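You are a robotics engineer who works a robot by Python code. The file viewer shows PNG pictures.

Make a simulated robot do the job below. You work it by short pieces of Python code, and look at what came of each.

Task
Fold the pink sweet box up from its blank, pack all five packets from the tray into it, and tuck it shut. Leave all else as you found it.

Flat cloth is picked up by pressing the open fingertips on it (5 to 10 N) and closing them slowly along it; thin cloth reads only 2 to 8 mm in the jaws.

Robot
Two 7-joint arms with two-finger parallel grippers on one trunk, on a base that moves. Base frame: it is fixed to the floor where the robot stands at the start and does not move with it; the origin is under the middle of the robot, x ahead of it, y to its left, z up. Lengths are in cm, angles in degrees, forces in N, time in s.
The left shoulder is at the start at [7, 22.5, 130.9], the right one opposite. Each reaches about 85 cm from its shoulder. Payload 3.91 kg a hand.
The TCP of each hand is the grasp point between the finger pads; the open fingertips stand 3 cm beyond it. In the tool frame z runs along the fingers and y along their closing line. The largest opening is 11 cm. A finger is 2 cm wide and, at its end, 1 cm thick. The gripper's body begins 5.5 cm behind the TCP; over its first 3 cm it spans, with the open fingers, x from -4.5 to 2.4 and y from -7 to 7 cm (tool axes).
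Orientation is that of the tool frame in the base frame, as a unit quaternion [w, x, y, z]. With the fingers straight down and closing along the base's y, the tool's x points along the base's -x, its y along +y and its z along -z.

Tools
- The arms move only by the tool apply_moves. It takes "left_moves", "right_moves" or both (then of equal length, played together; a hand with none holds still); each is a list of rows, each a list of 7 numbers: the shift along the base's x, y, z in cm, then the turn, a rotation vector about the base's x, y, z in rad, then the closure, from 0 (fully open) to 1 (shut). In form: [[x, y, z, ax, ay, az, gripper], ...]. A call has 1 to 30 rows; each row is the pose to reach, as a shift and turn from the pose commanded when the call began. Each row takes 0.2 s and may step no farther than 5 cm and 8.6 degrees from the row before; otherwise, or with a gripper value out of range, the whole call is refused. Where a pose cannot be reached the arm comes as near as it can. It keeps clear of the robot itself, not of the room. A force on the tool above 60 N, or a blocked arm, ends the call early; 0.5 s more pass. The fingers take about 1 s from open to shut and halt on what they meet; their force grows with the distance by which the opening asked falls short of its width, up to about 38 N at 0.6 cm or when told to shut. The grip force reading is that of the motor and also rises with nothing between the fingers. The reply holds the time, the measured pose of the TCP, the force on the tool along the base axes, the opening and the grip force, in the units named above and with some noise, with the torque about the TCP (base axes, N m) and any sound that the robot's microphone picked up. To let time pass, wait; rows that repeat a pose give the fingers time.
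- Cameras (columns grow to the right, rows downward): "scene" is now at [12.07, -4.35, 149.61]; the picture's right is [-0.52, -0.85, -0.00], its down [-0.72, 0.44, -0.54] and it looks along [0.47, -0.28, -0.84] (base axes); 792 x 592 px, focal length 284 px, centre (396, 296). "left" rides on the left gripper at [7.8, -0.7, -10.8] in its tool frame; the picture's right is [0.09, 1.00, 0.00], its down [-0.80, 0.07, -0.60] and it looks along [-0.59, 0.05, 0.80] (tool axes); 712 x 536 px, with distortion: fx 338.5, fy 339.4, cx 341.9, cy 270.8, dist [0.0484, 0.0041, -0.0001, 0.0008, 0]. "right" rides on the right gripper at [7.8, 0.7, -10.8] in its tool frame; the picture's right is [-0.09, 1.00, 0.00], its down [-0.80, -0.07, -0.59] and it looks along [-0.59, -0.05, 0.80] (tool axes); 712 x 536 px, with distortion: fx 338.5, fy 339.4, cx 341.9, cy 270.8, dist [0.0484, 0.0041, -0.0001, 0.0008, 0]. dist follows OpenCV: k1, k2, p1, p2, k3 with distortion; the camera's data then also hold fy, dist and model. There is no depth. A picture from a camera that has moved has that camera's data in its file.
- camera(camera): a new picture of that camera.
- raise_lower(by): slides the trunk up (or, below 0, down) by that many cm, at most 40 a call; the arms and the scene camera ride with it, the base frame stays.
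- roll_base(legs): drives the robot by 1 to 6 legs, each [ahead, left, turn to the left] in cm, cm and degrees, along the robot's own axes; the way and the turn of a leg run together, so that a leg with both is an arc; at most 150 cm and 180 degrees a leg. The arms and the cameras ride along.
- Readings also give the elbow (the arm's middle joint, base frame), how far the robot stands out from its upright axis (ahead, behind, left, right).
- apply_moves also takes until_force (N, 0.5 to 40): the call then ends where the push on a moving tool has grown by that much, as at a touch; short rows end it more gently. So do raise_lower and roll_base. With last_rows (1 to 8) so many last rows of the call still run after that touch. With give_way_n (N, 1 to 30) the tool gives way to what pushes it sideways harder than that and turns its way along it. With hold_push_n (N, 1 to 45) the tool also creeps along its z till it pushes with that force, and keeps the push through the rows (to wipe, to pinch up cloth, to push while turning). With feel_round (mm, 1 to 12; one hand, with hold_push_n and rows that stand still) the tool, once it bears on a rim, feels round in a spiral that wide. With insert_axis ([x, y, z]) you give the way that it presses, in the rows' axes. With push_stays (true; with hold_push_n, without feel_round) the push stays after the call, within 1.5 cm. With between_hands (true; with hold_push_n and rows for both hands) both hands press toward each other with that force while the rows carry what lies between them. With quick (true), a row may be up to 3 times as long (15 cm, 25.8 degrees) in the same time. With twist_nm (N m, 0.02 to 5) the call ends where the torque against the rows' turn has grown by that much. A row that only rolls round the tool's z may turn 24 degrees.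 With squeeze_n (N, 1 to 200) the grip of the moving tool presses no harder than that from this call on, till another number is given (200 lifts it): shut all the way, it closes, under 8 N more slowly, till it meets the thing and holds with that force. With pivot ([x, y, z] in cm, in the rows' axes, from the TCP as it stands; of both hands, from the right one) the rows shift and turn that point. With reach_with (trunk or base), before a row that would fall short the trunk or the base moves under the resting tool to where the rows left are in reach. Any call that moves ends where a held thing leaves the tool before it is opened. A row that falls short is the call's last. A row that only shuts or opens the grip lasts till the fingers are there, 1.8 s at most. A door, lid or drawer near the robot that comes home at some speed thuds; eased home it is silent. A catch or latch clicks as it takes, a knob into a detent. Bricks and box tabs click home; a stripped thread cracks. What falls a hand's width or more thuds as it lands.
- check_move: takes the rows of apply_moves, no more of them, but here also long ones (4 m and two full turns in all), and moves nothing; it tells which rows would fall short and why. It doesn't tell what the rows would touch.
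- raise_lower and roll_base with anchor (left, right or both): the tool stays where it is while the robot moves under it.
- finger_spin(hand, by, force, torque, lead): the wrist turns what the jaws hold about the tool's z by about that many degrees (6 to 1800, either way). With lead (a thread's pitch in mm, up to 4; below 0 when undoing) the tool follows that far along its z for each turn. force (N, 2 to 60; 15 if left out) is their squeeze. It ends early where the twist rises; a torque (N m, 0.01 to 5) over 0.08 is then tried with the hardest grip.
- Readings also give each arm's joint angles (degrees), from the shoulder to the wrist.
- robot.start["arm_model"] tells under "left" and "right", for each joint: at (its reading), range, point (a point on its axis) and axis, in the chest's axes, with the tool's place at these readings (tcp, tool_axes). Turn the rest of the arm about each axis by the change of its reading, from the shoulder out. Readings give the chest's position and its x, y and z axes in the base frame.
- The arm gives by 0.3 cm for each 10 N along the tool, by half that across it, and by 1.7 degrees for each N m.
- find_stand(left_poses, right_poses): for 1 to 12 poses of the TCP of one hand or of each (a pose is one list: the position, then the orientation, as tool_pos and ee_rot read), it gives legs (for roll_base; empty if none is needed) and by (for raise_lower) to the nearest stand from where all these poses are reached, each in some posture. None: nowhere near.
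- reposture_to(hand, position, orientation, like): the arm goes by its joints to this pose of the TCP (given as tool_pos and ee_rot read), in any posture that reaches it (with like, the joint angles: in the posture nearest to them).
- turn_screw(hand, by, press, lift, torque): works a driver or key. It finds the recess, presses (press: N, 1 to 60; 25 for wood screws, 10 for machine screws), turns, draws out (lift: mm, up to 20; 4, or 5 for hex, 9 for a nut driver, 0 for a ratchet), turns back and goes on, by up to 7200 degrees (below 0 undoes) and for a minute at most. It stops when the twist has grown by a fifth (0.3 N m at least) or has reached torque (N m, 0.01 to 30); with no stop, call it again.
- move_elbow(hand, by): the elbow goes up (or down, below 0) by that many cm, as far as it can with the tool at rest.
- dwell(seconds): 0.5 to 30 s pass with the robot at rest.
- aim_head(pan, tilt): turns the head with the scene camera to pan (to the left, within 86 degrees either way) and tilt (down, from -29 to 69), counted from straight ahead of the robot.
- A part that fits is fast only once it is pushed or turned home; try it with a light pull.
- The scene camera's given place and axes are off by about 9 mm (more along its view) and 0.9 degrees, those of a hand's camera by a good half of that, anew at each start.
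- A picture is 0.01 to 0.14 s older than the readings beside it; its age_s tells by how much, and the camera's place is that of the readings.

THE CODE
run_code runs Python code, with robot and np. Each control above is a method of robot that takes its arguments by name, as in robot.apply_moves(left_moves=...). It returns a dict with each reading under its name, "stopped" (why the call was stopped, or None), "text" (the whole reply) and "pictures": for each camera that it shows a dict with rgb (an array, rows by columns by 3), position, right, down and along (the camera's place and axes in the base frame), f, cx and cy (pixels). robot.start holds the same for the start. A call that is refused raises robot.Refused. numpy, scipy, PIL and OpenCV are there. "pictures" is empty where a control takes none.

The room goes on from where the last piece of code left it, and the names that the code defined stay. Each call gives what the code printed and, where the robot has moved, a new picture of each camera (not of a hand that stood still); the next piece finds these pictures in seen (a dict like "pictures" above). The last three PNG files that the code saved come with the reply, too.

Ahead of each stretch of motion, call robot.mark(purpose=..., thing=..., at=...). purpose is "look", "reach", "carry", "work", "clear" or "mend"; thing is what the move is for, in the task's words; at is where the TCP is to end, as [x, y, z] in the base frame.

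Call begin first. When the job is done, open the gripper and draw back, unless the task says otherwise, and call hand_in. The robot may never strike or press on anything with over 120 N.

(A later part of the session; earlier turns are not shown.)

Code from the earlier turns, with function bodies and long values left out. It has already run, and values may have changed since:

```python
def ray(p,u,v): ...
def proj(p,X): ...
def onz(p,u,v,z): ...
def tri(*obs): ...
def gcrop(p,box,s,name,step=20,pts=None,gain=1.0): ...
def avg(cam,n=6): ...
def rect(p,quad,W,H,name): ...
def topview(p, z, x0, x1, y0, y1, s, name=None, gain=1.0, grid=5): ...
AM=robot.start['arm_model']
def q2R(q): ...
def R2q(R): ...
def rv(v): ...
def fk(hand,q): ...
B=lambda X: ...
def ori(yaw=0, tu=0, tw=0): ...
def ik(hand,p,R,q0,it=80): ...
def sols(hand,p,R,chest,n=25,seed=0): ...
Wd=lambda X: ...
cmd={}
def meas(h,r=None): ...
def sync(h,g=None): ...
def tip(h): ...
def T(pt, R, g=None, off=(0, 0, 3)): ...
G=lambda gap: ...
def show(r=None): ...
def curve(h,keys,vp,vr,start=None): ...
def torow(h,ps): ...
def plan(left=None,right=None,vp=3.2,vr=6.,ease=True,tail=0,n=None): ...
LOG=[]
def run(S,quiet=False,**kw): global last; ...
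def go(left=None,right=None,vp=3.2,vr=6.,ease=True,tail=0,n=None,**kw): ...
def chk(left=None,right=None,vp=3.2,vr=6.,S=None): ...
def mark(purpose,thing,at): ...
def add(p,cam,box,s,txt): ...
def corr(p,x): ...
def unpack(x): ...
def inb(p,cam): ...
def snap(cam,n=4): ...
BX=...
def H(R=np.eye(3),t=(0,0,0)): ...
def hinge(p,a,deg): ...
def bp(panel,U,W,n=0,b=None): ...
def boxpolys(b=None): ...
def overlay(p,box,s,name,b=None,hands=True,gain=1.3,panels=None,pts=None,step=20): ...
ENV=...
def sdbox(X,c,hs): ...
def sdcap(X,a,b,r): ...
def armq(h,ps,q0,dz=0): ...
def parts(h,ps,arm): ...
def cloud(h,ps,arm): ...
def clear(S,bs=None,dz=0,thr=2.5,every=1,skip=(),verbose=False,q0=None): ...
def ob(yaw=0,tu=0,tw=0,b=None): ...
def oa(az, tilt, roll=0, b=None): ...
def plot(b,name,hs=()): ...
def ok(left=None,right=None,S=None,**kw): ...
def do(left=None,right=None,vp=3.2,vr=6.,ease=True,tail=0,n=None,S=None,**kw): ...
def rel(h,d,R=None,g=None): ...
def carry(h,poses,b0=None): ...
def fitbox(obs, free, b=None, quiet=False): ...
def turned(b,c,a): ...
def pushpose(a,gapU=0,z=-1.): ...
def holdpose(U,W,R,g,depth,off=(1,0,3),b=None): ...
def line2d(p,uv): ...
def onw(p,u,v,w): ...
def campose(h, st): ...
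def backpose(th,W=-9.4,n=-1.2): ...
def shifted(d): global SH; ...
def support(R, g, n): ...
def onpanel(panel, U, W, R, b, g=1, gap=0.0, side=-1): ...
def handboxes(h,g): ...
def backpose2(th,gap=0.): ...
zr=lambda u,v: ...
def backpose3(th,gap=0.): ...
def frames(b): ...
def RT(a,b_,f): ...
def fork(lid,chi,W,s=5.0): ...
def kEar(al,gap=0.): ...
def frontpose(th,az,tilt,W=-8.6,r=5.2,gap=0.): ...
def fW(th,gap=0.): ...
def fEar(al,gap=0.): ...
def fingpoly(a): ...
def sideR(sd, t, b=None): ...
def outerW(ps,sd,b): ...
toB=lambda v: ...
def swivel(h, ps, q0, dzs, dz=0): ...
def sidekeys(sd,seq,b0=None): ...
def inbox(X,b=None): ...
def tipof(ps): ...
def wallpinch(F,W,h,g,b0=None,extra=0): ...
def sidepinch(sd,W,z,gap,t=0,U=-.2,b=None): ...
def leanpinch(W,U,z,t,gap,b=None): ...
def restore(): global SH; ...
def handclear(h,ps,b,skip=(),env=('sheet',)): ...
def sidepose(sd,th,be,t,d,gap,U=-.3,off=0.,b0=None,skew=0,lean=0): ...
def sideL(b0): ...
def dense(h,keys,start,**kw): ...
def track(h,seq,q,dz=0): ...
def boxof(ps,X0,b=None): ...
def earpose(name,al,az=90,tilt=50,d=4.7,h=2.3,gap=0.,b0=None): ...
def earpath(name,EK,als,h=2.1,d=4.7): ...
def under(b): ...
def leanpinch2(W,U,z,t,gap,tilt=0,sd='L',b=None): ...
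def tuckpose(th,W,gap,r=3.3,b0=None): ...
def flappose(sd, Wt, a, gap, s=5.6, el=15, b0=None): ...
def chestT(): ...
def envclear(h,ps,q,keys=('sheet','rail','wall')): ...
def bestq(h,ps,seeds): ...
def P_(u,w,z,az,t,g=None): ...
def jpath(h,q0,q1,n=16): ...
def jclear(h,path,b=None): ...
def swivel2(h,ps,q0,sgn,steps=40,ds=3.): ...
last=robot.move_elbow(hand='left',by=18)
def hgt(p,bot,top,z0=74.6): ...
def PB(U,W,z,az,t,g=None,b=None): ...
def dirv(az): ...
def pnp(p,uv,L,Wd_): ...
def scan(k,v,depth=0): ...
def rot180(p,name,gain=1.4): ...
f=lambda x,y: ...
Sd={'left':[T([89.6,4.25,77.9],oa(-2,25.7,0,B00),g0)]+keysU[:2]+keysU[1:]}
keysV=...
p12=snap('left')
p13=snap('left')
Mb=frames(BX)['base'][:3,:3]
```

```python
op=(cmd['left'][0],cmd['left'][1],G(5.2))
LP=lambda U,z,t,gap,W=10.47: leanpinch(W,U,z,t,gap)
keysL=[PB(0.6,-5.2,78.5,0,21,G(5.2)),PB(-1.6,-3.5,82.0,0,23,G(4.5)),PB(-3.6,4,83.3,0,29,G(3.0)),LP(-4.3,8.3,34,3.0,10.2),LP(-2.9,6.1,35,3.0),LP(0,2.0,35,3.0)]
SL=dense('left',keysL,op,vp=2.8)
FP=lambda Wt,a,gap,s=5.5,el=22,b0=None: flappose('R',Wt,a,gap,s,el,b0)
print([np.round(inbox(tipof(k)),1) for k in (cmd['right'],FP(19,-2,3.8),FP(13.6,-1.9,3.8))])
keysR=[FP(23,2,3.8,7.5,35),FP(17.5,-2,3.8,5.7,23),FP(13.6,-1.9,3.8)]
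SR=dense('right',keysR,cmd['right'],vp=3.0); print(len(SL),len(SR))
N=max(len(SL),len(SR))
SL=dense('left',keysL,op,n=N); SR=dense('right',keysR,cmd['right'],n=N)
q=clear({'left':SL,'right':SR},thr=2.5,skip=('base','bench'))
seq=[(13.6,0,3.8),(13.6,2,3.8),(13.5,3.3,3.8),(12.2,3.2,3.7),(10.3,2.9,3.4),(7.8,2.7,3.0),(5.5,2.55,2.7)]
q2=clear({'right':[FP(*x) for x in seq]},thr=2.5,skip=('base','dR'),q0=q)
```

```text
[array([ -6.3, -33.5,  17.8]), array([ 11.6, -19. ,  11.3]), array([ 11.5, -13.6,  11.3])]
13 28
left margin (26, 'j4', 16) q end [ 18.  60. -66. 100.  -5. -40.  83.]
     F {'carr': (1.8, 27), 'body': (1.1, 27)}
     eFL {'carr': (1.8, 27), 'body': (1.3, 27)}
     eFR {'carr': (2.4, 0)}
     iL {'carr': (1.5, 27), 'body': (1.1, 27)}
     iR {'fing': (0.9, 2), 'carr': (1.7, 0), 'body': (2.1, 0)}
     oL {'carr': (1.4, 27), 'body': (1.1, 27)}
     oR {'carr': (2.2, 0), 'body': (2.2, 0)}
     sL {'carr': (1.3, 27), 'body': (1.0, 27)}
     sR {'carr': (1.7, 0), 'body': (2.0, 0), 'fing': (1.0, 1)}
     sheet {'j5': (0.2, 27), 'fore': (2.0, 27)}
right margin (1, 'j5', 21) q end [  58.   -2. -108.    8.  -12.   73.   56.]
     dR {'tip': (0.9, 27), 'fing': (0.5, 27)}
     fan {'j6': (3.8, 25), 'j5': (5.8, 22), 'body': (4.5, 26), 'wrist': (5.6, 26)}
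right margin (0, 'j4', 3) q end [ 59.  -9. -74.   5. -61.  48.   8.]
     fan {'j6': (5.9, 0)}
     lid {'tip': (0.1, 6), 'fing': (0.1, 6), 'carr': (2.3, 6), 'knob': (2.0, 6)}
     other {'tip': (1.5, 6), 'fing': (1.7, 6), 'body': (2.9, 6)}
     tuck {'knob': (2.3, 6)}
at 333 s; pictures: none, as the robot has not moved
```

```python
q_,e,pts,ax=armq('right',cmd['right'],np.array(last['right_joint angles']),0)
print(np.round(pts,1),cmd['right'][0]); print(AM['right']['range'],AM['left']['range'])
F=ENV['fan']; print(F.min(0),F.max(0),len(F))
print([l for l in last['text'].split('\n') if l.startswith(('stands','robot x','trunk','chest'))])
```

```text
[[  6.9 -15.5 130.9]
 [  1.9 -20.4 130.9]
 [ -0.9 -22.6 122.6]
 [ -5.7 -28.5 102.9]
 [ 21.  -34.5 111.1]
 [ 27.6 -30.9 111.2]
 [ 28.4 -33.5 106.5]] [ 30.2  -39.97  94.74]
[[-66.0, 170.0], [-23.0, 147.0], [-147.0, 147.0], [2.0, 144.0], [-84.0, 84.0], [-115.0, 115.0], [-172.0, 172.0]] [[-66.0, 170.0], [-23.0, 147.0], [-147.0, 147.0], [2.0, 144.0], [-84.0, 84.0], [-115.0, 115.0], [-172.0, 172.0]]
[ 37.08 -80.32  78.39] [ 70.07 -52.41 120.31] 614
['trunk travel left (down, up): [-80.4, 13.6]', 'robot x, y, heading: [12.5, -3.37, -61.4]', 'stands out: [50.4, 26.5, 45.3, 40.9]', 'chest position: [12.76, -3.75, 130.79]', 'chest axes: [[0.477, -0.8789, -0.0032], [0.8789, 0.477, -0.0002], [0.0017, -0.0028, 1.0]]']
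at 333 s; pictures: none, as the robot has not moved
```

```python
def envd(h,ps,q,keys=('fan','sheet','rail'),dz=0):
    q,e,pts,ax=armq(h,ps,q,dz); out={}
    for k in keys: out[k]=min(float(fn(ENV[k]).min()) for n,fn in parts(h,ps,(pts,ax)))
    lim=np.array(AM[h]['range']); m=np.minimum(q-lim[:,0],lim[:,1]-q)
    return q,m.min()-e*10,m.argmin()+1,out
def evalseq(h,keys,start=None,q=None,dz=0,vp=5,vr=8,envk=('fan','sheet')):
    start=start or cmd[h]; q=np.array(last[h+'_joint angles'],float) if q is None else q
    sq=dense(h,keys,start,vp=vp,vr=vr,ease=False); mm=(999,0); D={k:99 for k in envk}
    for ps in sq:
        q,m,j,o=envd(h,ps,q,envk,dz)
        if m<mm[0]: mm=(round(m),j)
        for k in envk: D[k]=round(min(D[k],o[k]),1)
    return q,sq[-1],mm,D
for (u,w,yaw) in [(58.55,-21.8,-44.3),(57,-18,-44.3),(57.7,-20,-57),(58.3,-20,-68),(58.3,-17,-68),(58,-20,-80)]:
    b=dict(BX,u=u,w=w,yaw=yaw)
    for el in (22,32):
        ks=[FP(23,2,3.8,7.5,el+10,b),FP(17.5,-2,3.8,5.7,el,b),FP(13.6,-1.9,3.8,5.5,el,b),FP(13.5,3.3,3.8,5.5,el,b),FP(6,2.6,2.7,5.5,el,b)]
        q,e,mm,D=evalseq('right',ks)
        ks2=[FP(18,2.6,4,7,el,b),T(bp('base',2,-14,22,b),oa(90,40,0,b),G(8)),T(bp('base',0,-3,19,b),oa(90,15,0,b),G(8)),T(bp('base',-2,-3,7,b),oa(90,15,0,b),G(8))]
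        q2,e,mm2,D2=evalseq('right',ks2,e,q)
        print((u,w,yaw),el,'flap',mm,D,q.round(),'close',mm2,q2.round())
    for t in (15,25):
        ks=[PB(-1.6,-3.5,82.0,0,21,G(4.5)),LP(-2.9,8,t,3.0),LP(0,2.0,t,3.0),leanpinch(10.47,0,2,t,1,b)]
        q,e,mm,D=evalseq('left',ks)
        s='    left lean %d %s %s %s'%(t,mm,D['sheet'],q.round())
        for t2 in (10,27):
            ks2=[leanpinch(10.47,-2,9,t,3,b),T(bp('base',0,11,9,b),oa(-90,t2,0,b),G(9)),T(bp('base',0,11,6.6,b),oa(-90,t2,0,b),G(9))]
            q2,e2,mm2,D2=evalseq('left',ks2,e,q); s+=' | press %d %s %s'%(t2,mm2,D2['sheet'])
        print(s)
```

```text
(58.55, -21.8, -44.3) 22 flap (3, np.int64(5)) {'fan': 4.0, 'sheet': 32.9} [  63.   11. -111.   46.   -0.   49.   68.] close (10, np.int64(2)) [  85.  -12. -131.   64.  -36.   13.   84.]
(58.55, -21.8, -44.3) 32 flap (-7, np.int64(4)) {'fan': 3.2, 'sheet': 32.8} [ 57.  -7. -39.   8. -72.   5.  -7.] close (-89, np.int64(4)) [ 56.  -4. -79.  54. -66. -25.  43.]
    left lean 15 (21, np.int64(5)) 2.5 [ 21.  49. -45.  90. -52. -41.  96.] | press 10 (6, np.int64(5)) 3.8 | press 27 (13, np.int64(5)) 2.5
    left lean 25 (25, np.int64(5)) 2.1 [ 18.  56. -54.  97. -30. -41.  91.] | press 10 (10, np.int64(5)) 2.5 | press 27 (17, np.int64(5)) 1.4
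(57, -18, -44.3) 22 flap (-15, np.int64(4)) {'fan': 7.2, 'sheet': 29.1} [ 53.  -8. -19.   2. -76.  -3. -23.] close (-110, np.int64(4)) [ 26. -12. -38.  62. -64. -69.  12.]
(57, -18, -44.3) 32 flap (0, np.int64(5)) {'fan': 6.8, 'sheet': 29.0} [ 41.   1. -36.  43. -70.  -5.   6.] close (0, np.int64(5)) [ 52.  -4. -79.  61. -67. -30.  48.]
    left lean 15 (20, np.int64(5)) 1.8 [ 15.  55. -45.  97. -49. -40.  98.] | press 10 (9, np.int64(5)) 0.1 | press 27 (17, np.int64(5)) -0.8
    left lean 25 (24, np.int64(5)) 0.1 [ 13.  62. -55. 103. -25. -40.  91.] | press 10 (12, np.int64(5)) -0.6 | press 27 (20, np.int64(5)) -1.5
(57.7, -20, -57) 22 flap (15, np.int64(4)) {'fan': 12.0, 'sheet': 30.8} [ 32.  17. -51.  64. -46.  13.  25.] close (0, np.int64(5)) [ 51.  -3. -76.  62. -65. -35.  58.]
(57.7, -20, -57) 32 flap (13, np.int64(5)) {'fan': 11.6, 'sheet': 30.7} [ 31.  12. -40.  65. -58.  -5.  21.] close (0, np.int64(5)) [ 51.  -3. -77.  62. -65. -34.  58.]
    left lean 15 (20, np.int64(5)) 2.3 [ 23.  51. -47.  88. -51. -35.  84.] | press 10 (5, np.int64(5)) 3.1 | press 27 (6, np.int64(5)) 2.4
    left lean 25 (24, np.int64(5)) 0.6 [ 20.  58. -55.  95. -31. -31.  80.] | press 10 (8, np.int64(5)) 1.4 | press 27 (10, np.int64(5)) 1.1
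(58.3, -20, -68) 22 flap (13, np.int64(4)) {'fan': 16.4, 'sheet': 30.2} [ 29.  26. -62.  80. -24.   8.  39.] close (2, np.int64(5)) [ 53.  -4. -81.  63. -63. -35.  72.]
(58.3, -20, -68) 32 flap (14, np.int64(4)) {'fan': 15.9, 'sheet': 30.2} [ 26.  20. -49.  80. -40.  -7.  34.] close (0, np.int64(5)) [ 50.  -4. -77.  63. -63. -38.  69.]
    left lean 15 (21, np.int64(5)) 2.5 [ 28.  49. -49.  82. -53. -30.  72.] | press 10 (4, np.int64(5)) 4.6 | press 27 (0, np.int64(5)) 4.3
    left lean 25 (24, np.int64(5)) 0.7 [ 25.  56. -56.  89. -35. -24.  70.] | press 10 (7, np.int64(5)) 2.8 | press 27 (4, np.int64(5)) 2.6
(58.3, -17, -68) 22 flap (11, np.int64(4)) {'fan': 18.8, 'sheet': 27.2} [ 33.  27. -73.  83. -14.   6.  45.] close (5, np.int64(5)) [ 56.  -7. -88.  63. -61. -31.  79.]
(58.3, -17, -68) 32 flap (12, np.int64(4)) {'fan': 18.3, 'sheet': 27.2} [ 28.  22. -57.  84. -34.  -8.  39.] close (0, np.int64(5)) [ 50.  -7. -80.  63. -63. -38.  73.]
    left lean 15 (21, np.int64(5)) 2.1 [ 24.  53. -49.  86. -51. -28.  72.] | press 10 (4, np.int64(5)) 1.7 | press 27 (1, np.int64(5)) 1.5
    left lean 25 (24, np.int64(5)) -0.8 [ 22.  61. -56.  92. -32. -21.  70.] | press 10 (7, np.int64(5)) 0.0 | press 27 (4, np.int64(5)) -0.2
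(58, -20, -80) 22 flap (10, np.int64(4)) {'fan': 22.2, 'sheet': 29.3} [  46.   33. -100.   90.   13.   -4.   62.] close (12, np.int64(5)) [  65.   -7. -101.   66.  -57.  -23.  101.]
(58, -20, -80) 32 flap (10, np.int64(4)) {'fan': 21.5, 'sheet': 29.3} [ 32.  32. -73.  93. -13. -13.  53.] close (0, np.int64(5)) [ 52.  -5. -82.  65. -62. -39.  86.]
    left lean 15 (20, np.int64(5)) 2.5 [ 33.  46. -52.  76. -55. -26.  60.] | press 10 (3, np.int64(5)) 6.4 | press 27 (0, np.int64(5)) 6.4
    left lean 25 (24, np.int64(5)) 1.1 [ 30.  53. -58.  82. -39. -17.  59.] | press 10 (6, np.int64(5)) 4.6 | press 27 (0, np.int64(5)) 4.5
at 333 s; pictures: none, as the robot has not moved
```

```python
def RC(tau,lam=0,b=None):
    # closing hand (left): closing line in the U-z plane, wrist leaning tau to the front and lam to the box's left; camera on the left
    Mb=frames(b or BX)['base'][:3,:3]
    return Mb@rv([0,-np.radians(tau),0])@Mb.T@oa(-90,lam,0,b)
def CP(U,z,tau,gap,W=-2,lam=0,b=None):
    # pose from the FRONT finger's inner tip edge (U,z)
    R=RC(tau,lam,b); Mb=frames(b or BX)['base'][:3,:3]; sy=-np.sign((Mb.T@R[:,1])[0])
    return T(bp('base',U,W,z,b),R,G(gap),off=(0,sy*gap/2,3))
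def PH(z,U=0,W=-11.3,t=27,gap=8.6,b=None): return T(bp('base',U,W,z,b),oa(90,t,0,b),G(gap))
for (u,w,yaw) in [(58.5,-20.5,-57),(58.5,-20.5,-63),(58.7,-20.5,-70)]:
    b=dict(BX,u=u,w=w,yaw=yaw); print((u,w,yaw))
    ks=[FP(23,2,3.8,7.5,32,b),FP(17.5,-2,3.8,5.7,22,b),FP(13.6,-1.9,3.8,5.5,22,b),FP(13.5,3.3,3.8,5.5,22,b),FP(6,2.6,2.7,5.5,22,b)]
    q,e,mm,D=evalseq('right',ks)
    q2,e,mm2,D2=evalseq('right',[FP(16,2.6,4,5.5,25,b),PH(10,1,-14,40,b=b),PH(6.6,b=b)],e,q)
    print('  right flap',mm,D,q.round(),'press',mm2,q2.round())
    for t in (30,40):
        ks=[PB(-1.6,-5.2,82.0,0,23,G(4.5)),LP(-4,8,t,3.0,-10.47),LP(-1,3,t,3.0,-10.47),leanpinch(-10.47,-1,3,t,1,b)]
        q,e,mm,D=evalseq('left',ks)
        s='  left lean %d %s %s %s'%(t,mm,D['sheet'],q.round())
        for tau,lam in ((15,0),(15,10),(22,8)):
            ks2=[leanpinch(-10.47,-5,9,t,3,b),T(bp('base',-8,-5,19,b),oa(-35,25,0,b),G(5)),CP(0,24,tau,5.8,-2,lam,b),CP(-7,15,tau,5.8,-2,lam,b),CP(-5.7,8.7,tau,5.8,-2,lam,b),CP(-8,5.4,tau,5.8,-2,lam,b)]
            q2,e2,mm2,D2=evalseq('left',ks2,e,q); s+='\n       close %s %s %s %s'%((tau,lam),mm2,D2['sheet'],q2.round())
        print(s)
```

```text
(58.5, -20.5, -57)
  right flap (15, np.int64(4)) {'fan': 11.2, 'sheet': 31.2} [ 33.  16. -51.  61. -47.  14.  24.] press (26, np.int64(5)) [ 36.  18. -61.  81. -58. -32.  40.]
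  left lean 30 (29, np.int64(5)) 7.6 [ 40.  41. -90. 102. -18. -55.  96.]
       close (15, 0) (0, np.int64(5)) 8.7 [ 55.  51. -93. 108. -52. -38.  32.]
       close (15, 10) (5, np.int64(5)) 8.7 [ 46.  58. -82. 108. -46. -28.  19.]
       close (22, 8) (10, np.int64(5)) 7.8 [ 42.  61. -84. 112. -34. -34.  13.]
  left lean 40 (29, np.int64(5)) 7.8 [  53.   38. -117.  103.   11.  -55.   93.]
       close (15, 0) (10, np.int64(4)) 10.5 [  71.   48. -113.  109.  -46.  -33.   40.]
       close (15, 10) (10, np.int64(4)) 9.2 [  69.   56. -111.  109.  -37.  -23.   28.]
       close (22, 8) (10, np.int64(4)) 7.8 [  67.   59. -113.  113.  -27.  -31.   22.]
(58.5, -20.5, -63)
  right flap (14, np.int64(4)) {'fan': 13.7, 'sheet': 31.0} [ 29.  21. -54.  72. -36.  11.  31.] press (30, np.int64(5)) [ 35.  20. -64.  86. -54. -35.  47.]
  left lean 30 (29, np.int64(5)) 7.6 [ 41.  44. -93. 104. -16. -51.  91.]
       close (15, 0) (1, np.int64(5)) 9.7 [ 55.  54. -92. 109. -50. -36.  24.]
       close (15, 10) (9, np.int64(5)) 8.9 [ 52.  59. -89. 107. -44. -23.  15.]
       close (22, 8) (12, np.int64(4)) 7.8 [ 49.  63. -91. 112. -33. -29.   9.]
  left lean 40 (26, np.int64(3)) 7.8 [  55.   41. -121.  104.   13.  -51.   88.]
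       close (15, 0) (10, np.int64(4)) 10.4 [  78.   48. -122.  110.  -40.  -29.   35.]
       close (15, 10) (10, np.int64(4)) 9.7 [  77.   55. -120.  108.  -33.  -18.   25.]
       close (22, 8) (10, np.int64(4)) 8.2 [  75.   58. -122.  112.  -24.  -26.   19.]
(58.7, -20.5, -70)
  right flap (13, np.int64(4)) {'fan': 16.7, 'sheet': 30.6} [ 29.  27. -64.  80. -20.   7.  41.] press (35, np.int64(5)) [ 37.  21. -71.  90. -49. -38.  57.]
  left lean 30 (29, np.int64(5)) 7.6 [ 43.  47. -96. 106. -14. -46.  85.]
       close (15, 0) (5, np.int64(5)) 8.6 [ 58.  56. -97. 109. -47. -32.  16.]
       close (15, 10) (11, np.int64(5)) 8.6 [ 57.  59. -94. 106. -43. -18.   9.]
       close (22, 8) (12, np.int64(4)) 6.8 [ 53.  64. -95. 110. -32. -23.   3.]
  left lean 40 (23, np.int64(3)) 7.8 [  57.   44. -124.  106.   15.  -44.   82.]
       close (15, 0) (11, np.int64(4)) 8.6 [  83.   48. -128.  110.  -36.  -26.   27.]
       close (15, 10) (11, np.int64(4)) 8.6 [  81.   54. -126.  107.  -31.  -13.   19.]
       close (22, 8) (11, np.int64(4)) 7.6 [  79.   58. -128.  111.  -22.  -20.   12.]
at 333 s; pictures: none, as the robot has not moved
```

```python
B1=dict(BX,u=58.6,w=-20.7,yaw=-61)
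keysL=[PB(0.6,-5.2,78.5,0,21,G(5.2)),PB(-1.6,-5.6,81.8,0,25,G(4.2)),LP(-3.6,8.4,31,3.0,-8.3),LP(-4.0,7.7,34,3.0,-10.3),LP(-3.1,6.0,35,3.0,-10.47),LP(-1,3,35,3.0,-10.47)]
SL=dense('left',keysL,op,vp=2.0); print(len(SL))
q=clear({'left':SL},thr=2.0,skip=('base','bench'))
for i,ps in enumerate(SL): print(i,np.round(inbox(tipof(ps)),1),handclear('left',ps,BX,skip=('base',))[:3])
sv=cmd['left']; cmd['left']=[SL[-1][0],SL[-1][1],G(.9)]
kc=carry('left',[(58.57,-21.25,-52.6),(B1['u'],B1['w'],B1['yaw'])])
keysR=[FP(25,3,3.8,7.5,35,B1),FP(18.5,-1.6,3.8,5.7,23,B1)]
S=plan(left=kc,right=keysR,vp=3.0); print(len(S['left']))
X0=np.linalg.inv(H(cmd['left'][1],cmd['left'][0]))@frames(BX)['base']
q=clear(S,bs=[boxof(ps,X0) for ps in S['left']],thr=2.5,skip=('base','bench','iR','oR','sR','eFR','eKR'),q0={'left':q['left']})
seq=[(16,-1.9,3.8),(13.6,-1.9,3.8),(13.6,0,3.8),(13.6,2,3.8),(13.5,3.3,3.8),(12.2,3.2,3.7),(10.3,2.9,3.4),(7.8,2.7,3.0),(5.5,2.55,2.7)]
cmd['left']=list(S['left'][-1])
q2=clear({'right':[FP(*x,b0=B1) for x in seq]},bs=B1,thr=2.5,skip=('base','dR'),q0=q)
for lid in (-7,5,15): print(lid,[[x for x in handclear('left',cmd['left'],dict(B1,lid=lid,dR=d)) if x[2] in('dR','tuck','lid')][:1] for d in (45,90,130)])
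cmd['left']=sv
```

```text
11
left margin (35, 'j5', 2) q end [ 41.  33. -92.  96. -11. -63. 102.]
0 [ 1.5 -5.2  2.1] [(1.0, 'fing', 'iR'), (1.2, 'fing', 'sR'), (1.4, 'fing', 'eFR')]
1 [ 0.9 -5.2  3.4] [(1.0, 'fing', 'iR'), (1.1, 'fing', 'sR'), (1.4, 'fing', 'eFR')]
2 [ 0.2 -5.2  4.9] [(1.1, 'fing', 'iR'), (1.2, 'fing', 'sR'), (1.5, 'tip', 'iR')]
3 [-0.9 -5.2  6.7] [(1.7, 'tip', 'iR'), (1.8, 'fing', 'iR'), (1.8, 'tip', 'sR')]
4 [-2.  -6.1  7.7] [(1.4, 'tip', 'iR'), (1.4, 'tip', 'sR'), (2.0, 'tip', 'eFR')]
5 [-3.3 -7.9  8.3] [(1.2, 'tip', 'sR'), (1.3, 'tip', 'iR'), (1.5, 'tip', 'oR')]
6 [-4.1 -9.9  8. ] [(1.0, 'tip', 'sR'), (1.1, 'tip', 'oR'), (1.5, 'tip', 'eFR')]
7 [ -3.5 -10.5   6.6] [(1.0, 'tip', 'oR'), (1.0, 'tip', 'sR'), (1.2, 'tip', 'iR')]
8 [ -2.6 -10.5   5.2] [(1.1, 'fing', 'oR'), (1.1, 'fing', 'sR'), (1.1, 'tip', 'oR')]
9 [ -1.8 -10.5   4. ] [(1.1, 'fing', 'oR'), (1.1, 'fing', 'sR'), (1.1, 'tip', 'oR')]
10 [ -1.  -10.5   3. ] [(1.0, 'fing', 'oR'), (1.0, 'tip', 'oR'), (1.1, 'fing', 'sR')]
23
left margin (40, 'j4', 22) q end [  48.   42. -105.  104.   -2.  -52.   91.]
     F {'carr': (2.1, 22), 'body': (2.4, 0)}
right margin (15, 'j4', 6) q end [ 30.  31. -47.  67. -50.  22.  24.]
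right margin (35, 'j5', 0) q end [ 30.  17. -50.  67. -42.  10.  26.]
     lid {'tip': (0.1, 8), 'fing': (0.1, 8), 'carr': (2.3, 8), 'knob': (2.0, 8)}
     other {'body': (3.8, 8)}
     tuck {'knob': (2.3, 8)}
-7 [[(6.3, 'knob', 'dR')], [(4.5, 'knob', 'dR')], [(6.3, 'knob', 'dR')]]
5 [[(5.1, 'knob', 'dR')], [(3.1, 'knob', 'dR')], [(5.1, 'knob', 'dR')]]
15 [[(3.9, 'knob', 'dR')], [(1.9, 'knob', 'dR')], [(4.1, 'knob', 'dR')]]
at 333 s; pictures: none, as the robot has not moved
```

```python
mark('clear','blue packet (BATASA)',keysL[1][0])
run({'left':[op]},quiet=True); print(last['left_finger_gap'])
keysL=[PB(0.6,-5.2,78.5,0,21,G(5.2)),PB(-1.6,-5.6,82.0,0,25,G(4.2)),LP(-3.8,8.8,31,3.0,-8.3),LP(-4.3,8.1,34,3.0,-10.3),LP(-3.1,6.0,35,3.0,-10.47),LP(-1,3,35,3.0,-10.47)]
mark('reach','pink sweet box (right wall, to hold it)',keysL[-1][0])
S=plan(left=keysL,vp=2.0); e=S['left'][-1]; S['left']+=[(e[0],e[1],1.0)]
run(S,squeeze_n=25)
s1=snap('scene'); overlay(s1,(380,255,525,395),6,'s.png',hands=False,panels=['F','lid','dR','dL','tuck'])
```

```text
5.23
t 338.2 stopped: None
  left tip [ 50.5  -28.82  77.69] z [ 0.41 -0.4  -0.82] F [0.31 1.12 2.6 ] M [ 0.22  0.11 -0.07] gap 0.92 15.6 q [ 42  34 -93  97 -10 -63 102] elb [ 57.   9. 111.]
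  right tip [ 30.52 -41.3   92.23] z [ 0.14 -0.48 -0.87] F [0.59 0.48 0.4 ] M [-0.03  0.02  0.01] gap 4.01 0.1 q [ -2  24 -26 125 -44 -98 102] elb [ -6. -29. 103.]
  > left joints allow a turn about the tool's z of: [350.0, -180.0]
  > stops so far: 1
at 338 s; pictures: scene, left, s.png
```

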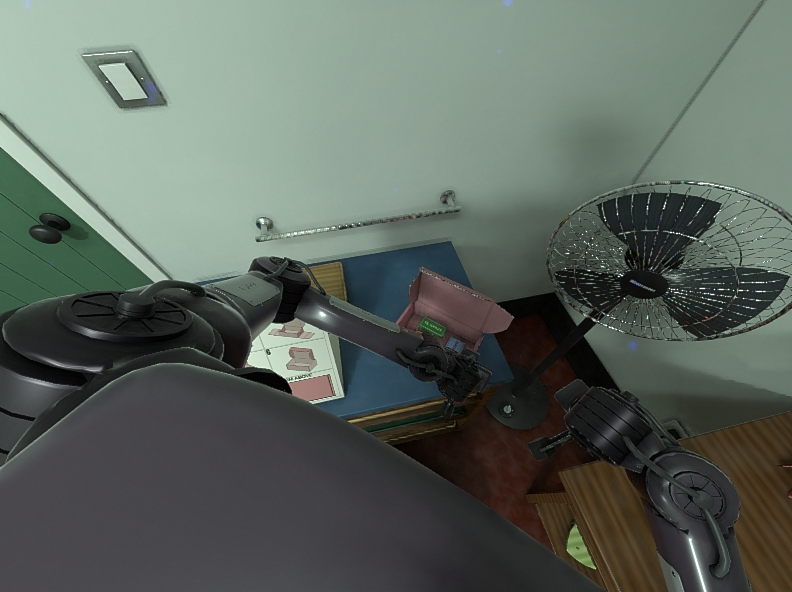

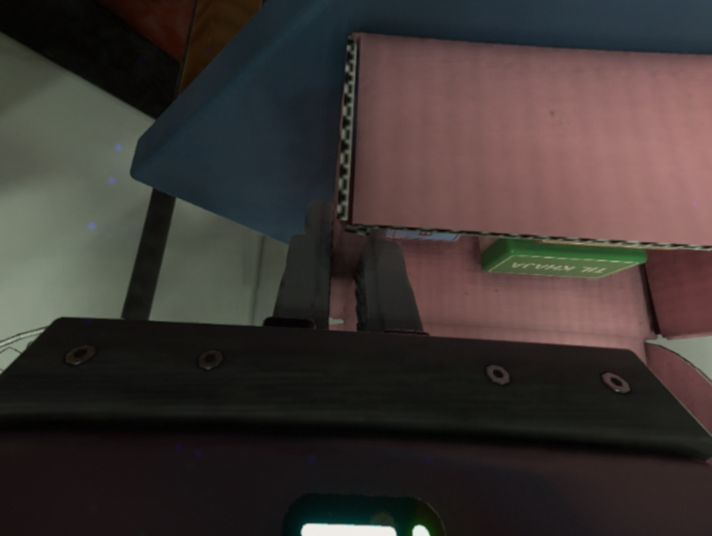

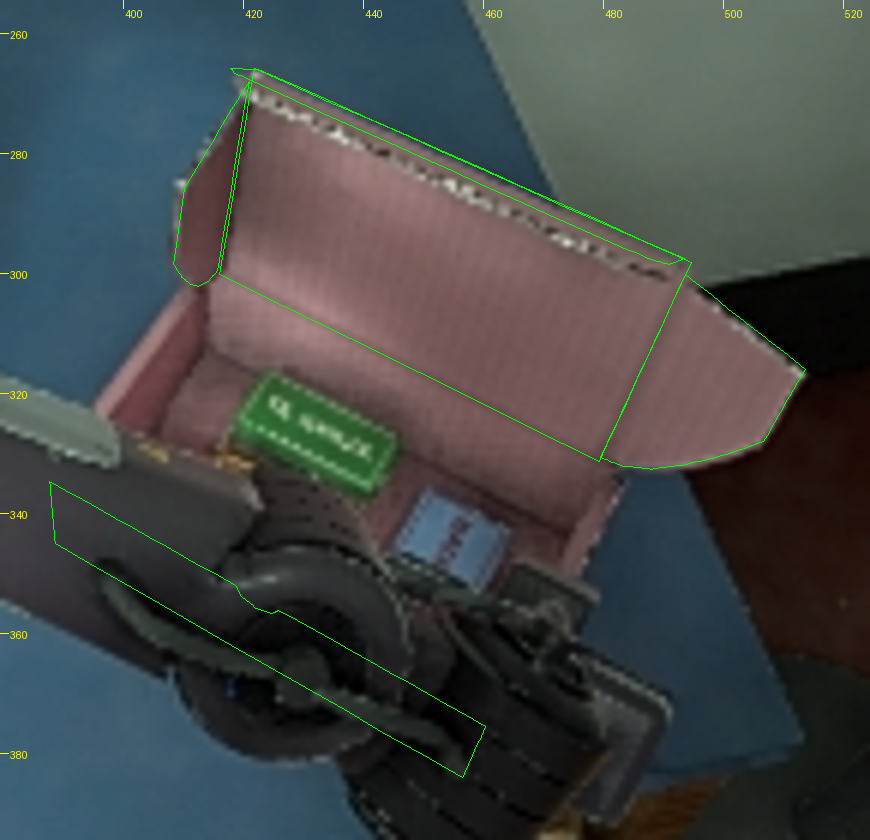

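```python
kc=carry('left',[(58.57,-21.25,-52.6),(B1['u'],B1['w'],B1['yaw'])])
X0=np.linalg.inv(H(meas('left')[1],meas('left')[0]))@frames(BX)['base']
keysR=[FP(25,3,3.8,7.5,35,B1),FP(18.5,-1.6,3.8,5.7,23,B1)]
S=plan(left=kc,right=keysR,vp=3.0)
mark('work','pink sweet box (turn it to reach the right dust flap)',kc[-1][0])
do(S=S)
BX=boxof(meas('left'),X0); print(BX); BX['z']=74.38
s1=snap('scene'); overlay(s1,(380,255,535,405),6,'s.png',hands=False,panels=['F','lid','dR','dL','tuck'])
pr=snap('right'); overlay(pr,(0,0,712,536),1.5,'a.png',hands=False,step=40,panels=['lid','dR','oR','tuck','K'])
```

```text
t 343.3 stopped: None
  left tip [ 48.56 -25.17  77.71] z [ 0.28 -0.51 -0.82] F [ 0.   -3.01  6.2 ] M [-0.29 -0.16  0.  ] gap 0.88 25.2 q [  48   43 -106  105   -1  -52   91] elb [ 60.  12. 115.]
  right tip [ 47.86 -39.36  86.05] z [ 0.78  0.5  -0.38] F [-0.25 -0.59 -0.4 ] M [-0.01  0.02  0.  ] gap 3.87 0.2 q [ 29  31 -46  69 -49  21  24] elb [  1. -41. 109.]
  > left joints allow a turn about the tool's z of: [310.0, -190.0]
  > right joints allow a turn about the tool's z of: [170.0, -260.0]
  > stops so far: 1
{'u': np.float64(58.210496562311235), 'w': np.float64(-20.671831428165195), 'yaw': np.float64(-60.43635166665995), 'z': np.float64(74.29118383563167), 'F': 90, 'K': 88, 'eFR': 90, 'eFL': 90, 'eKR': 90, 'eKL': 90, 'oR': 90, 'oL': 90, 'sR': 88, 'sL': 88, 'iR': 92, 'iL': 92, 'lid': -7, 'tuck': 53, 'dR': 0, 'dL': 92}
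at 343 s; pictures: scene, right, left, s.png, a.png
```

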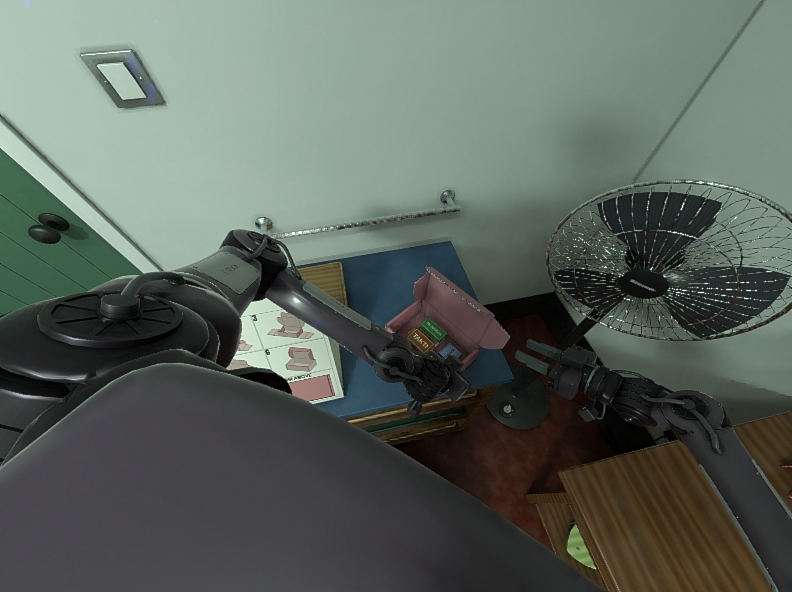

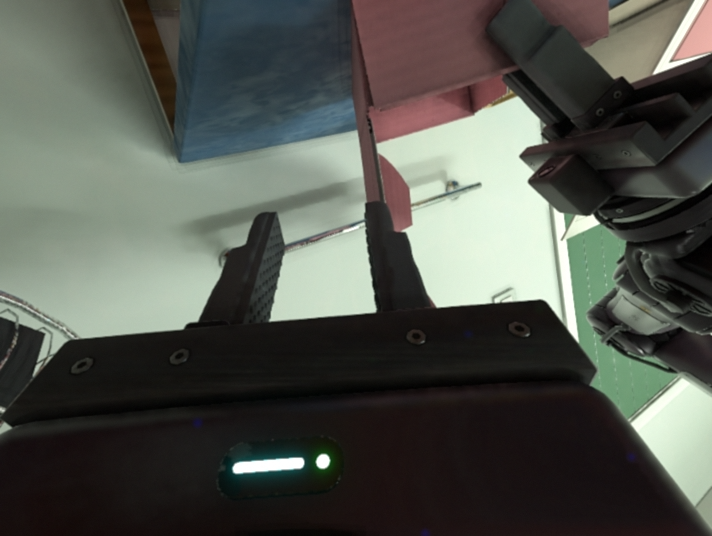

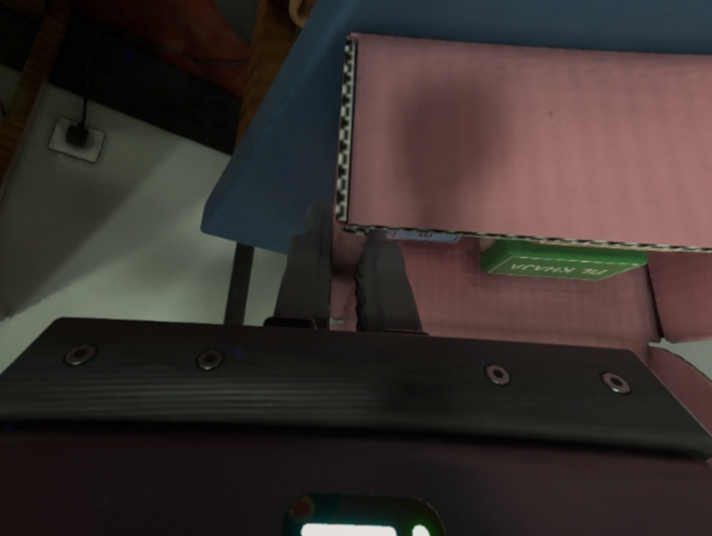

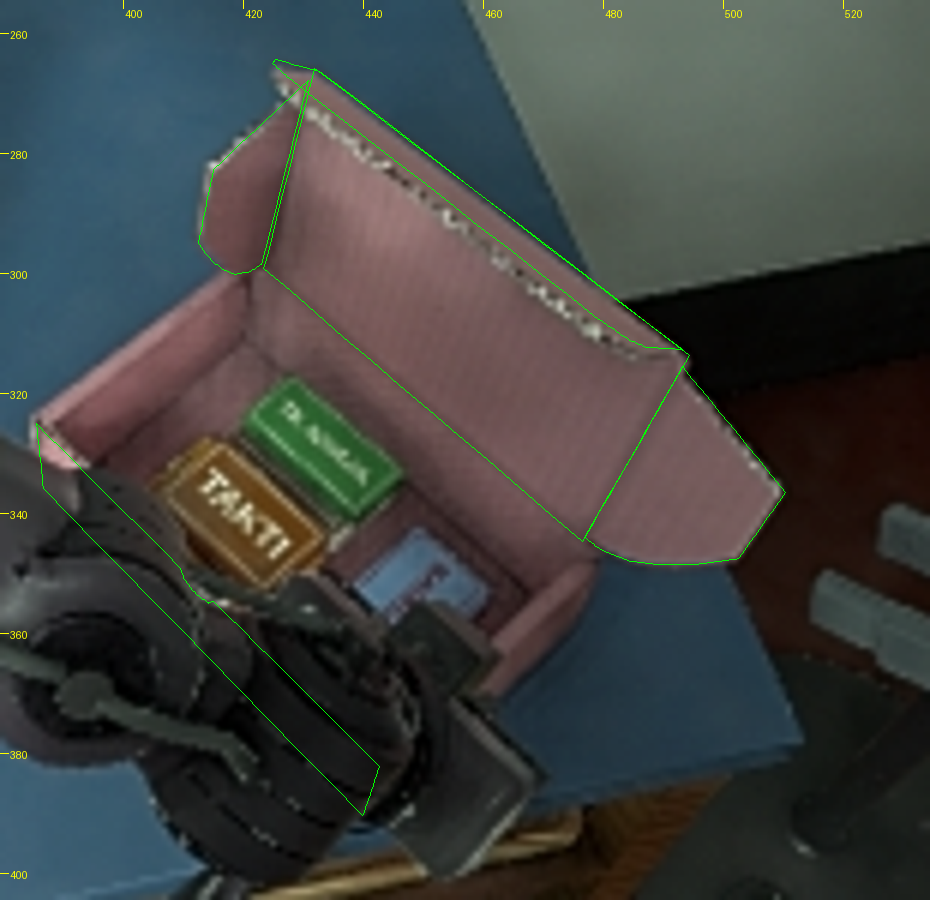

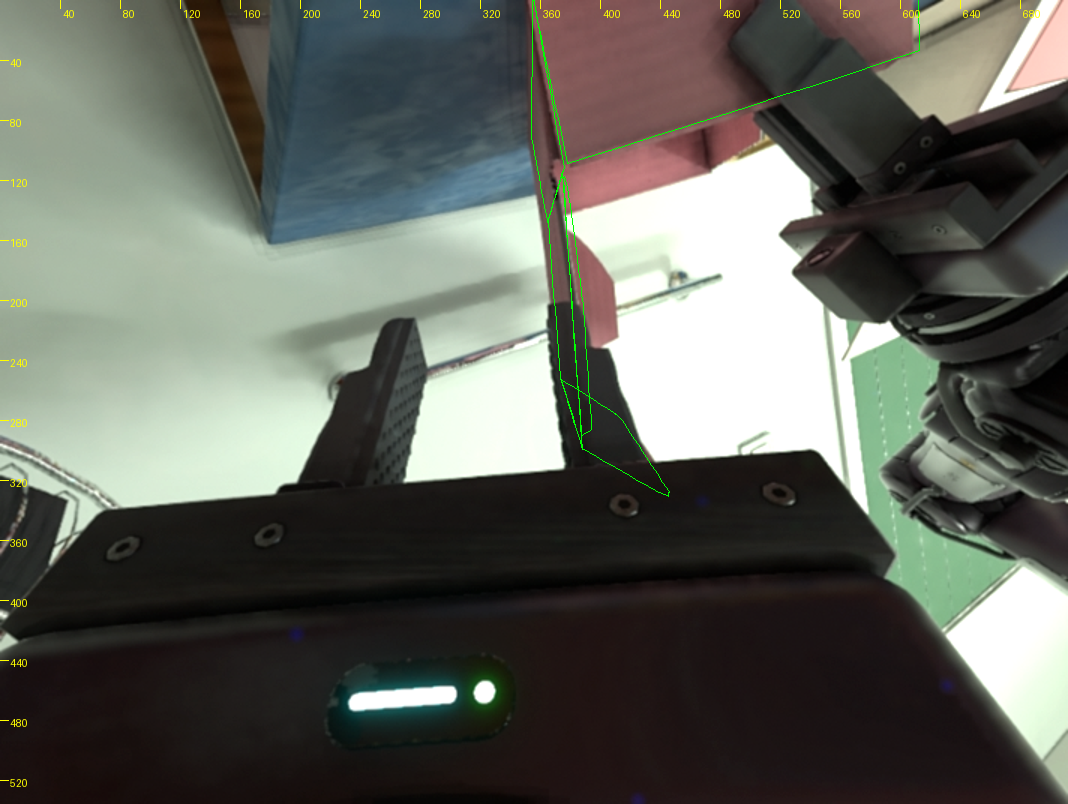

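```python
BL=dict(BX)
seq=[(16.2,-2.0,3.8),(14.2,-1.8,3.8),(13.8,-1.0,3.8),(13.8,0.1,3.8),(13.8,1.1,3.8),(13.7,2.0,3.8),(13.4,2.8,3.8),(12.9,3.25,3.8),(12.2,3.35,3.8)]
S={'right':[FP(*x,b0=BL) for x in seq]}
mark('work','pink sweet box (crease the right dust flap)',FP(5.5,2.55,2.7,b0=BL)[0])
do(S=S)
s1=snap('scene',2); pr=snap('right',2)
overlay(s1,(400,255,545,385),6,'s.png',b=dict(BX,dR=60),hands=False,panels=['lid','dR','dL','tuck'])
overlay(pr,(200,0,712,380),2,'a.png',b=dict(BX,dR=60),hands=False,step=40,panels=['lid','dR','oR','tuck','K'],gain=1.6)
```

```text
t 345.3 stopped: None
  left tip [ 48.7  -24.78  77.62] z [ 0.28 -0.51 -0.82] F [-0.13  1.21  8.3 ] M [ 0.1  -0.06  0.07] gap 0.88 25.3 q [  48   43 -107  105   -1  -52   91] elb [ 59.  12. 115.]
  right tip [ 50.48 -32.18  86.66] z [ 0.78  0.51 -0.37] F [-3.4  -2.71 -0.2 ] M [-0.   -0.02  0.12] gap 3.87 0.0 q [ 25  27 -46  76 -45  13  27] elb [  1. -39. 107.]
  > right joints allow a turn about the tool's z of: [180.0, -260.0]
  > stops so far: 1
at 345 s; pictures: scene, right, s.png, a.png
```

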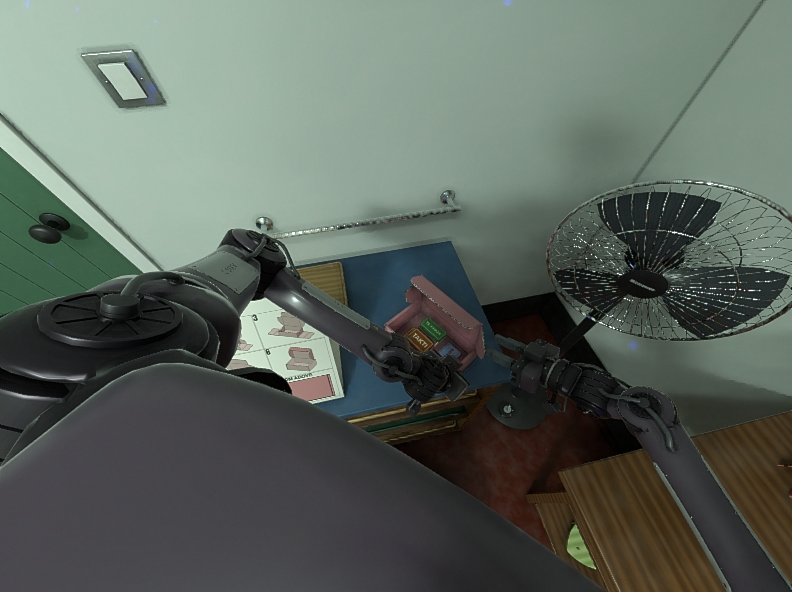

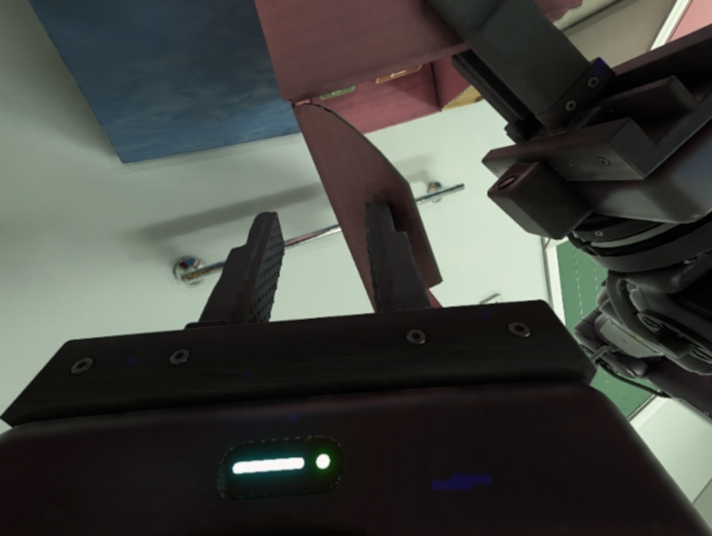

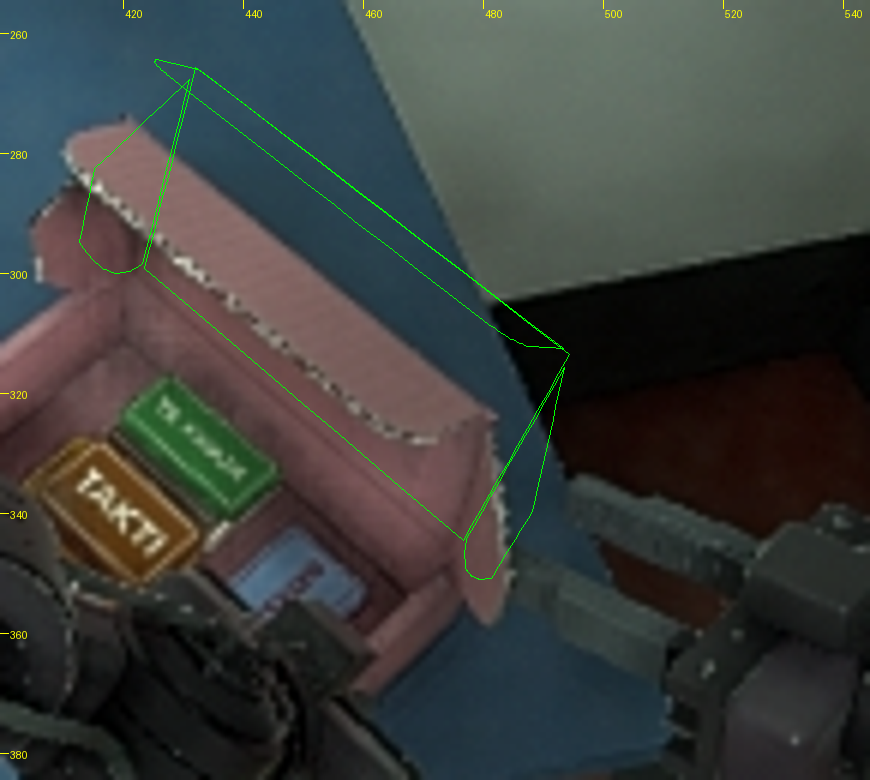

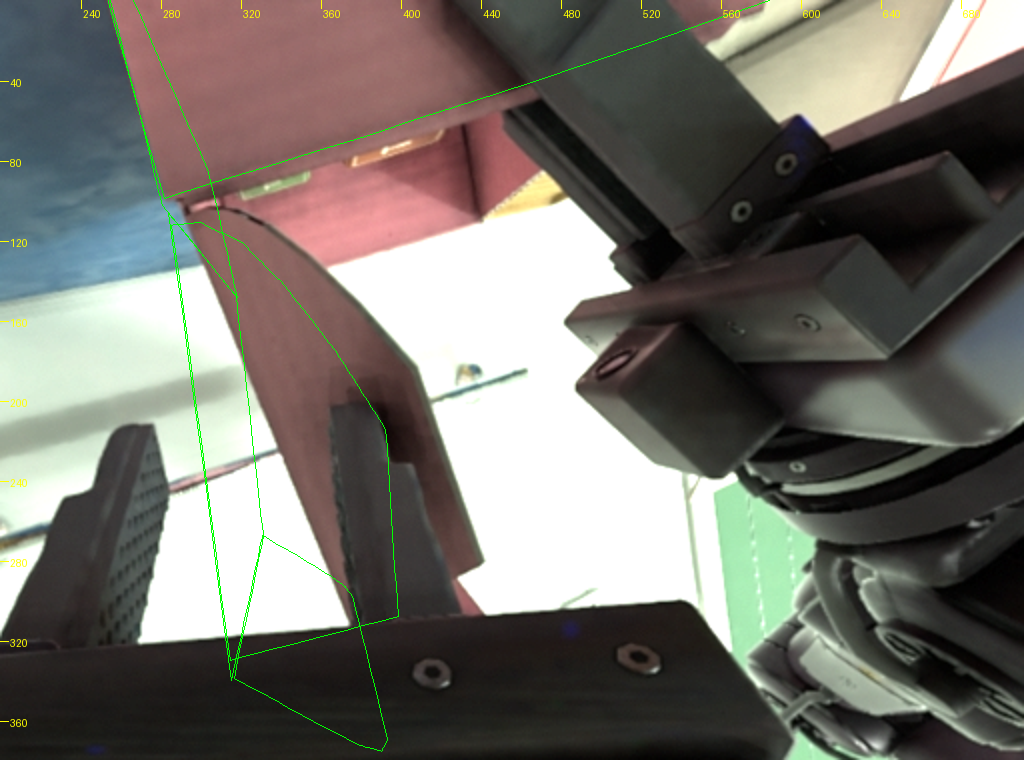

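```python
for lid,d in ((10,55),(14,55)):
    pass
b=dict(BX,lid=12,dR=55,tuck=58)
overlay(s1,(400,255,545,385),6,'s.png',b=b,hands=False,panels=['lid','dR','dL','tuck'])
overlay(pr,(200,0,712,380),2,'a.png',b=b,hands=False,step=40,panels=['lid','dR','oR','tuck','K'],gain=1.6)
```

```text
at 345 s; pictures: s.png, a.png
```

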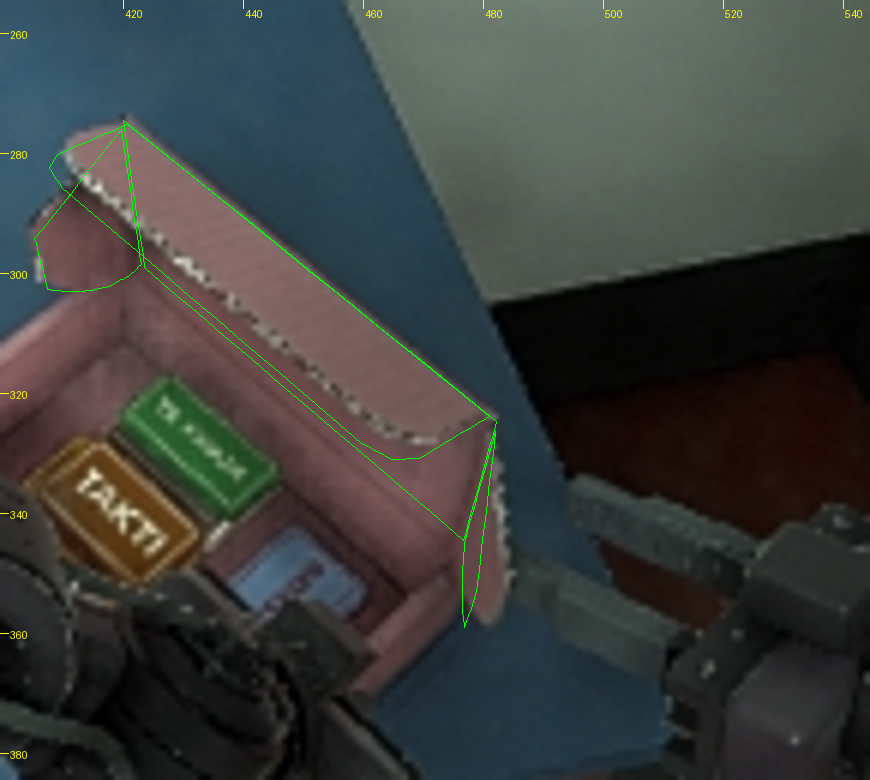

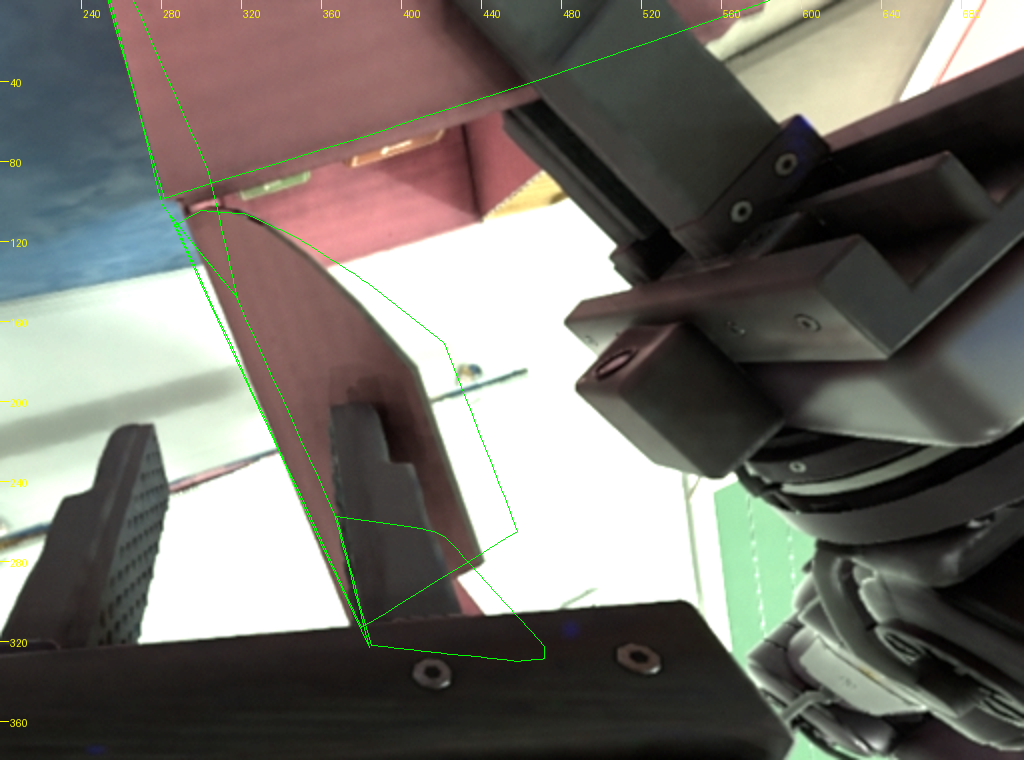

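```python
def FL(Wt,a,gap,lid,s=5.6): return FP(Wt,a,gap,s,22,dict(BX,lid=lid))
Mi=np.linalg.inv(frames(dict(BX,lid=5))['lid']); pp,R=meas('right'); print((Mi@np.r_[pp+R@[0,1.9,3],1])[:3],(Mi@np.r_[pp+R@[0,-1.9,3],1])[:3])
seq=[(11.7,3.1,3.8,-3,5.7),(11.1,2.95,3.8,1,5.8),(10.3,2.85,3.8,4,5.8),(9.3,2.85,3.8,5,5.8),(8.2,2.8,3.6,5,5.7),(7.1,2.7,3.2,5,5.6),(6.2,2.6,2.9,5,5.6),(5.5,2.55,2.7,5,5.6)]
S={'right':[FL(*x) for x in seq]}
for ps in S['right']: print(np.round(inbox(ps[0]+ps[1]@[0,5.5*(1-ps[2]),3]),2))
clear(S,bs=dict(BX,lid=5),thr=2.5,skip=('base','dR')); print(ok(S=S))
```

```text
[ 19.21 -12.41   2.29] [ 18.41 -12.4   -1.43]
[  4.33 -11.7   12.44]
[  4.08 -11.1   12.34]
[  3.87 -10.3   12.2 ]
[ 3.77 -9.3  12.14]
[ 3.83 -8.2  12.05]
[ 3.93 -7.1  11.95]
[ 4.03 -6.2  11.96]
[ 4.08 -5.5  11.96]
right margin (42, 'j5', 0) q end [ 25.  20. -51.  74. -35.   6.  17.]
     lid {'tip': (0.1, 7), 'fing': (0.1, 7), 'carr': (2.3, 7), 'knob': (2.0, 7)}
     other {'body': (2.7, 7)}
     tuck {'knob': (2.3, 7)}
True
at 345 s; pictures: scene
```

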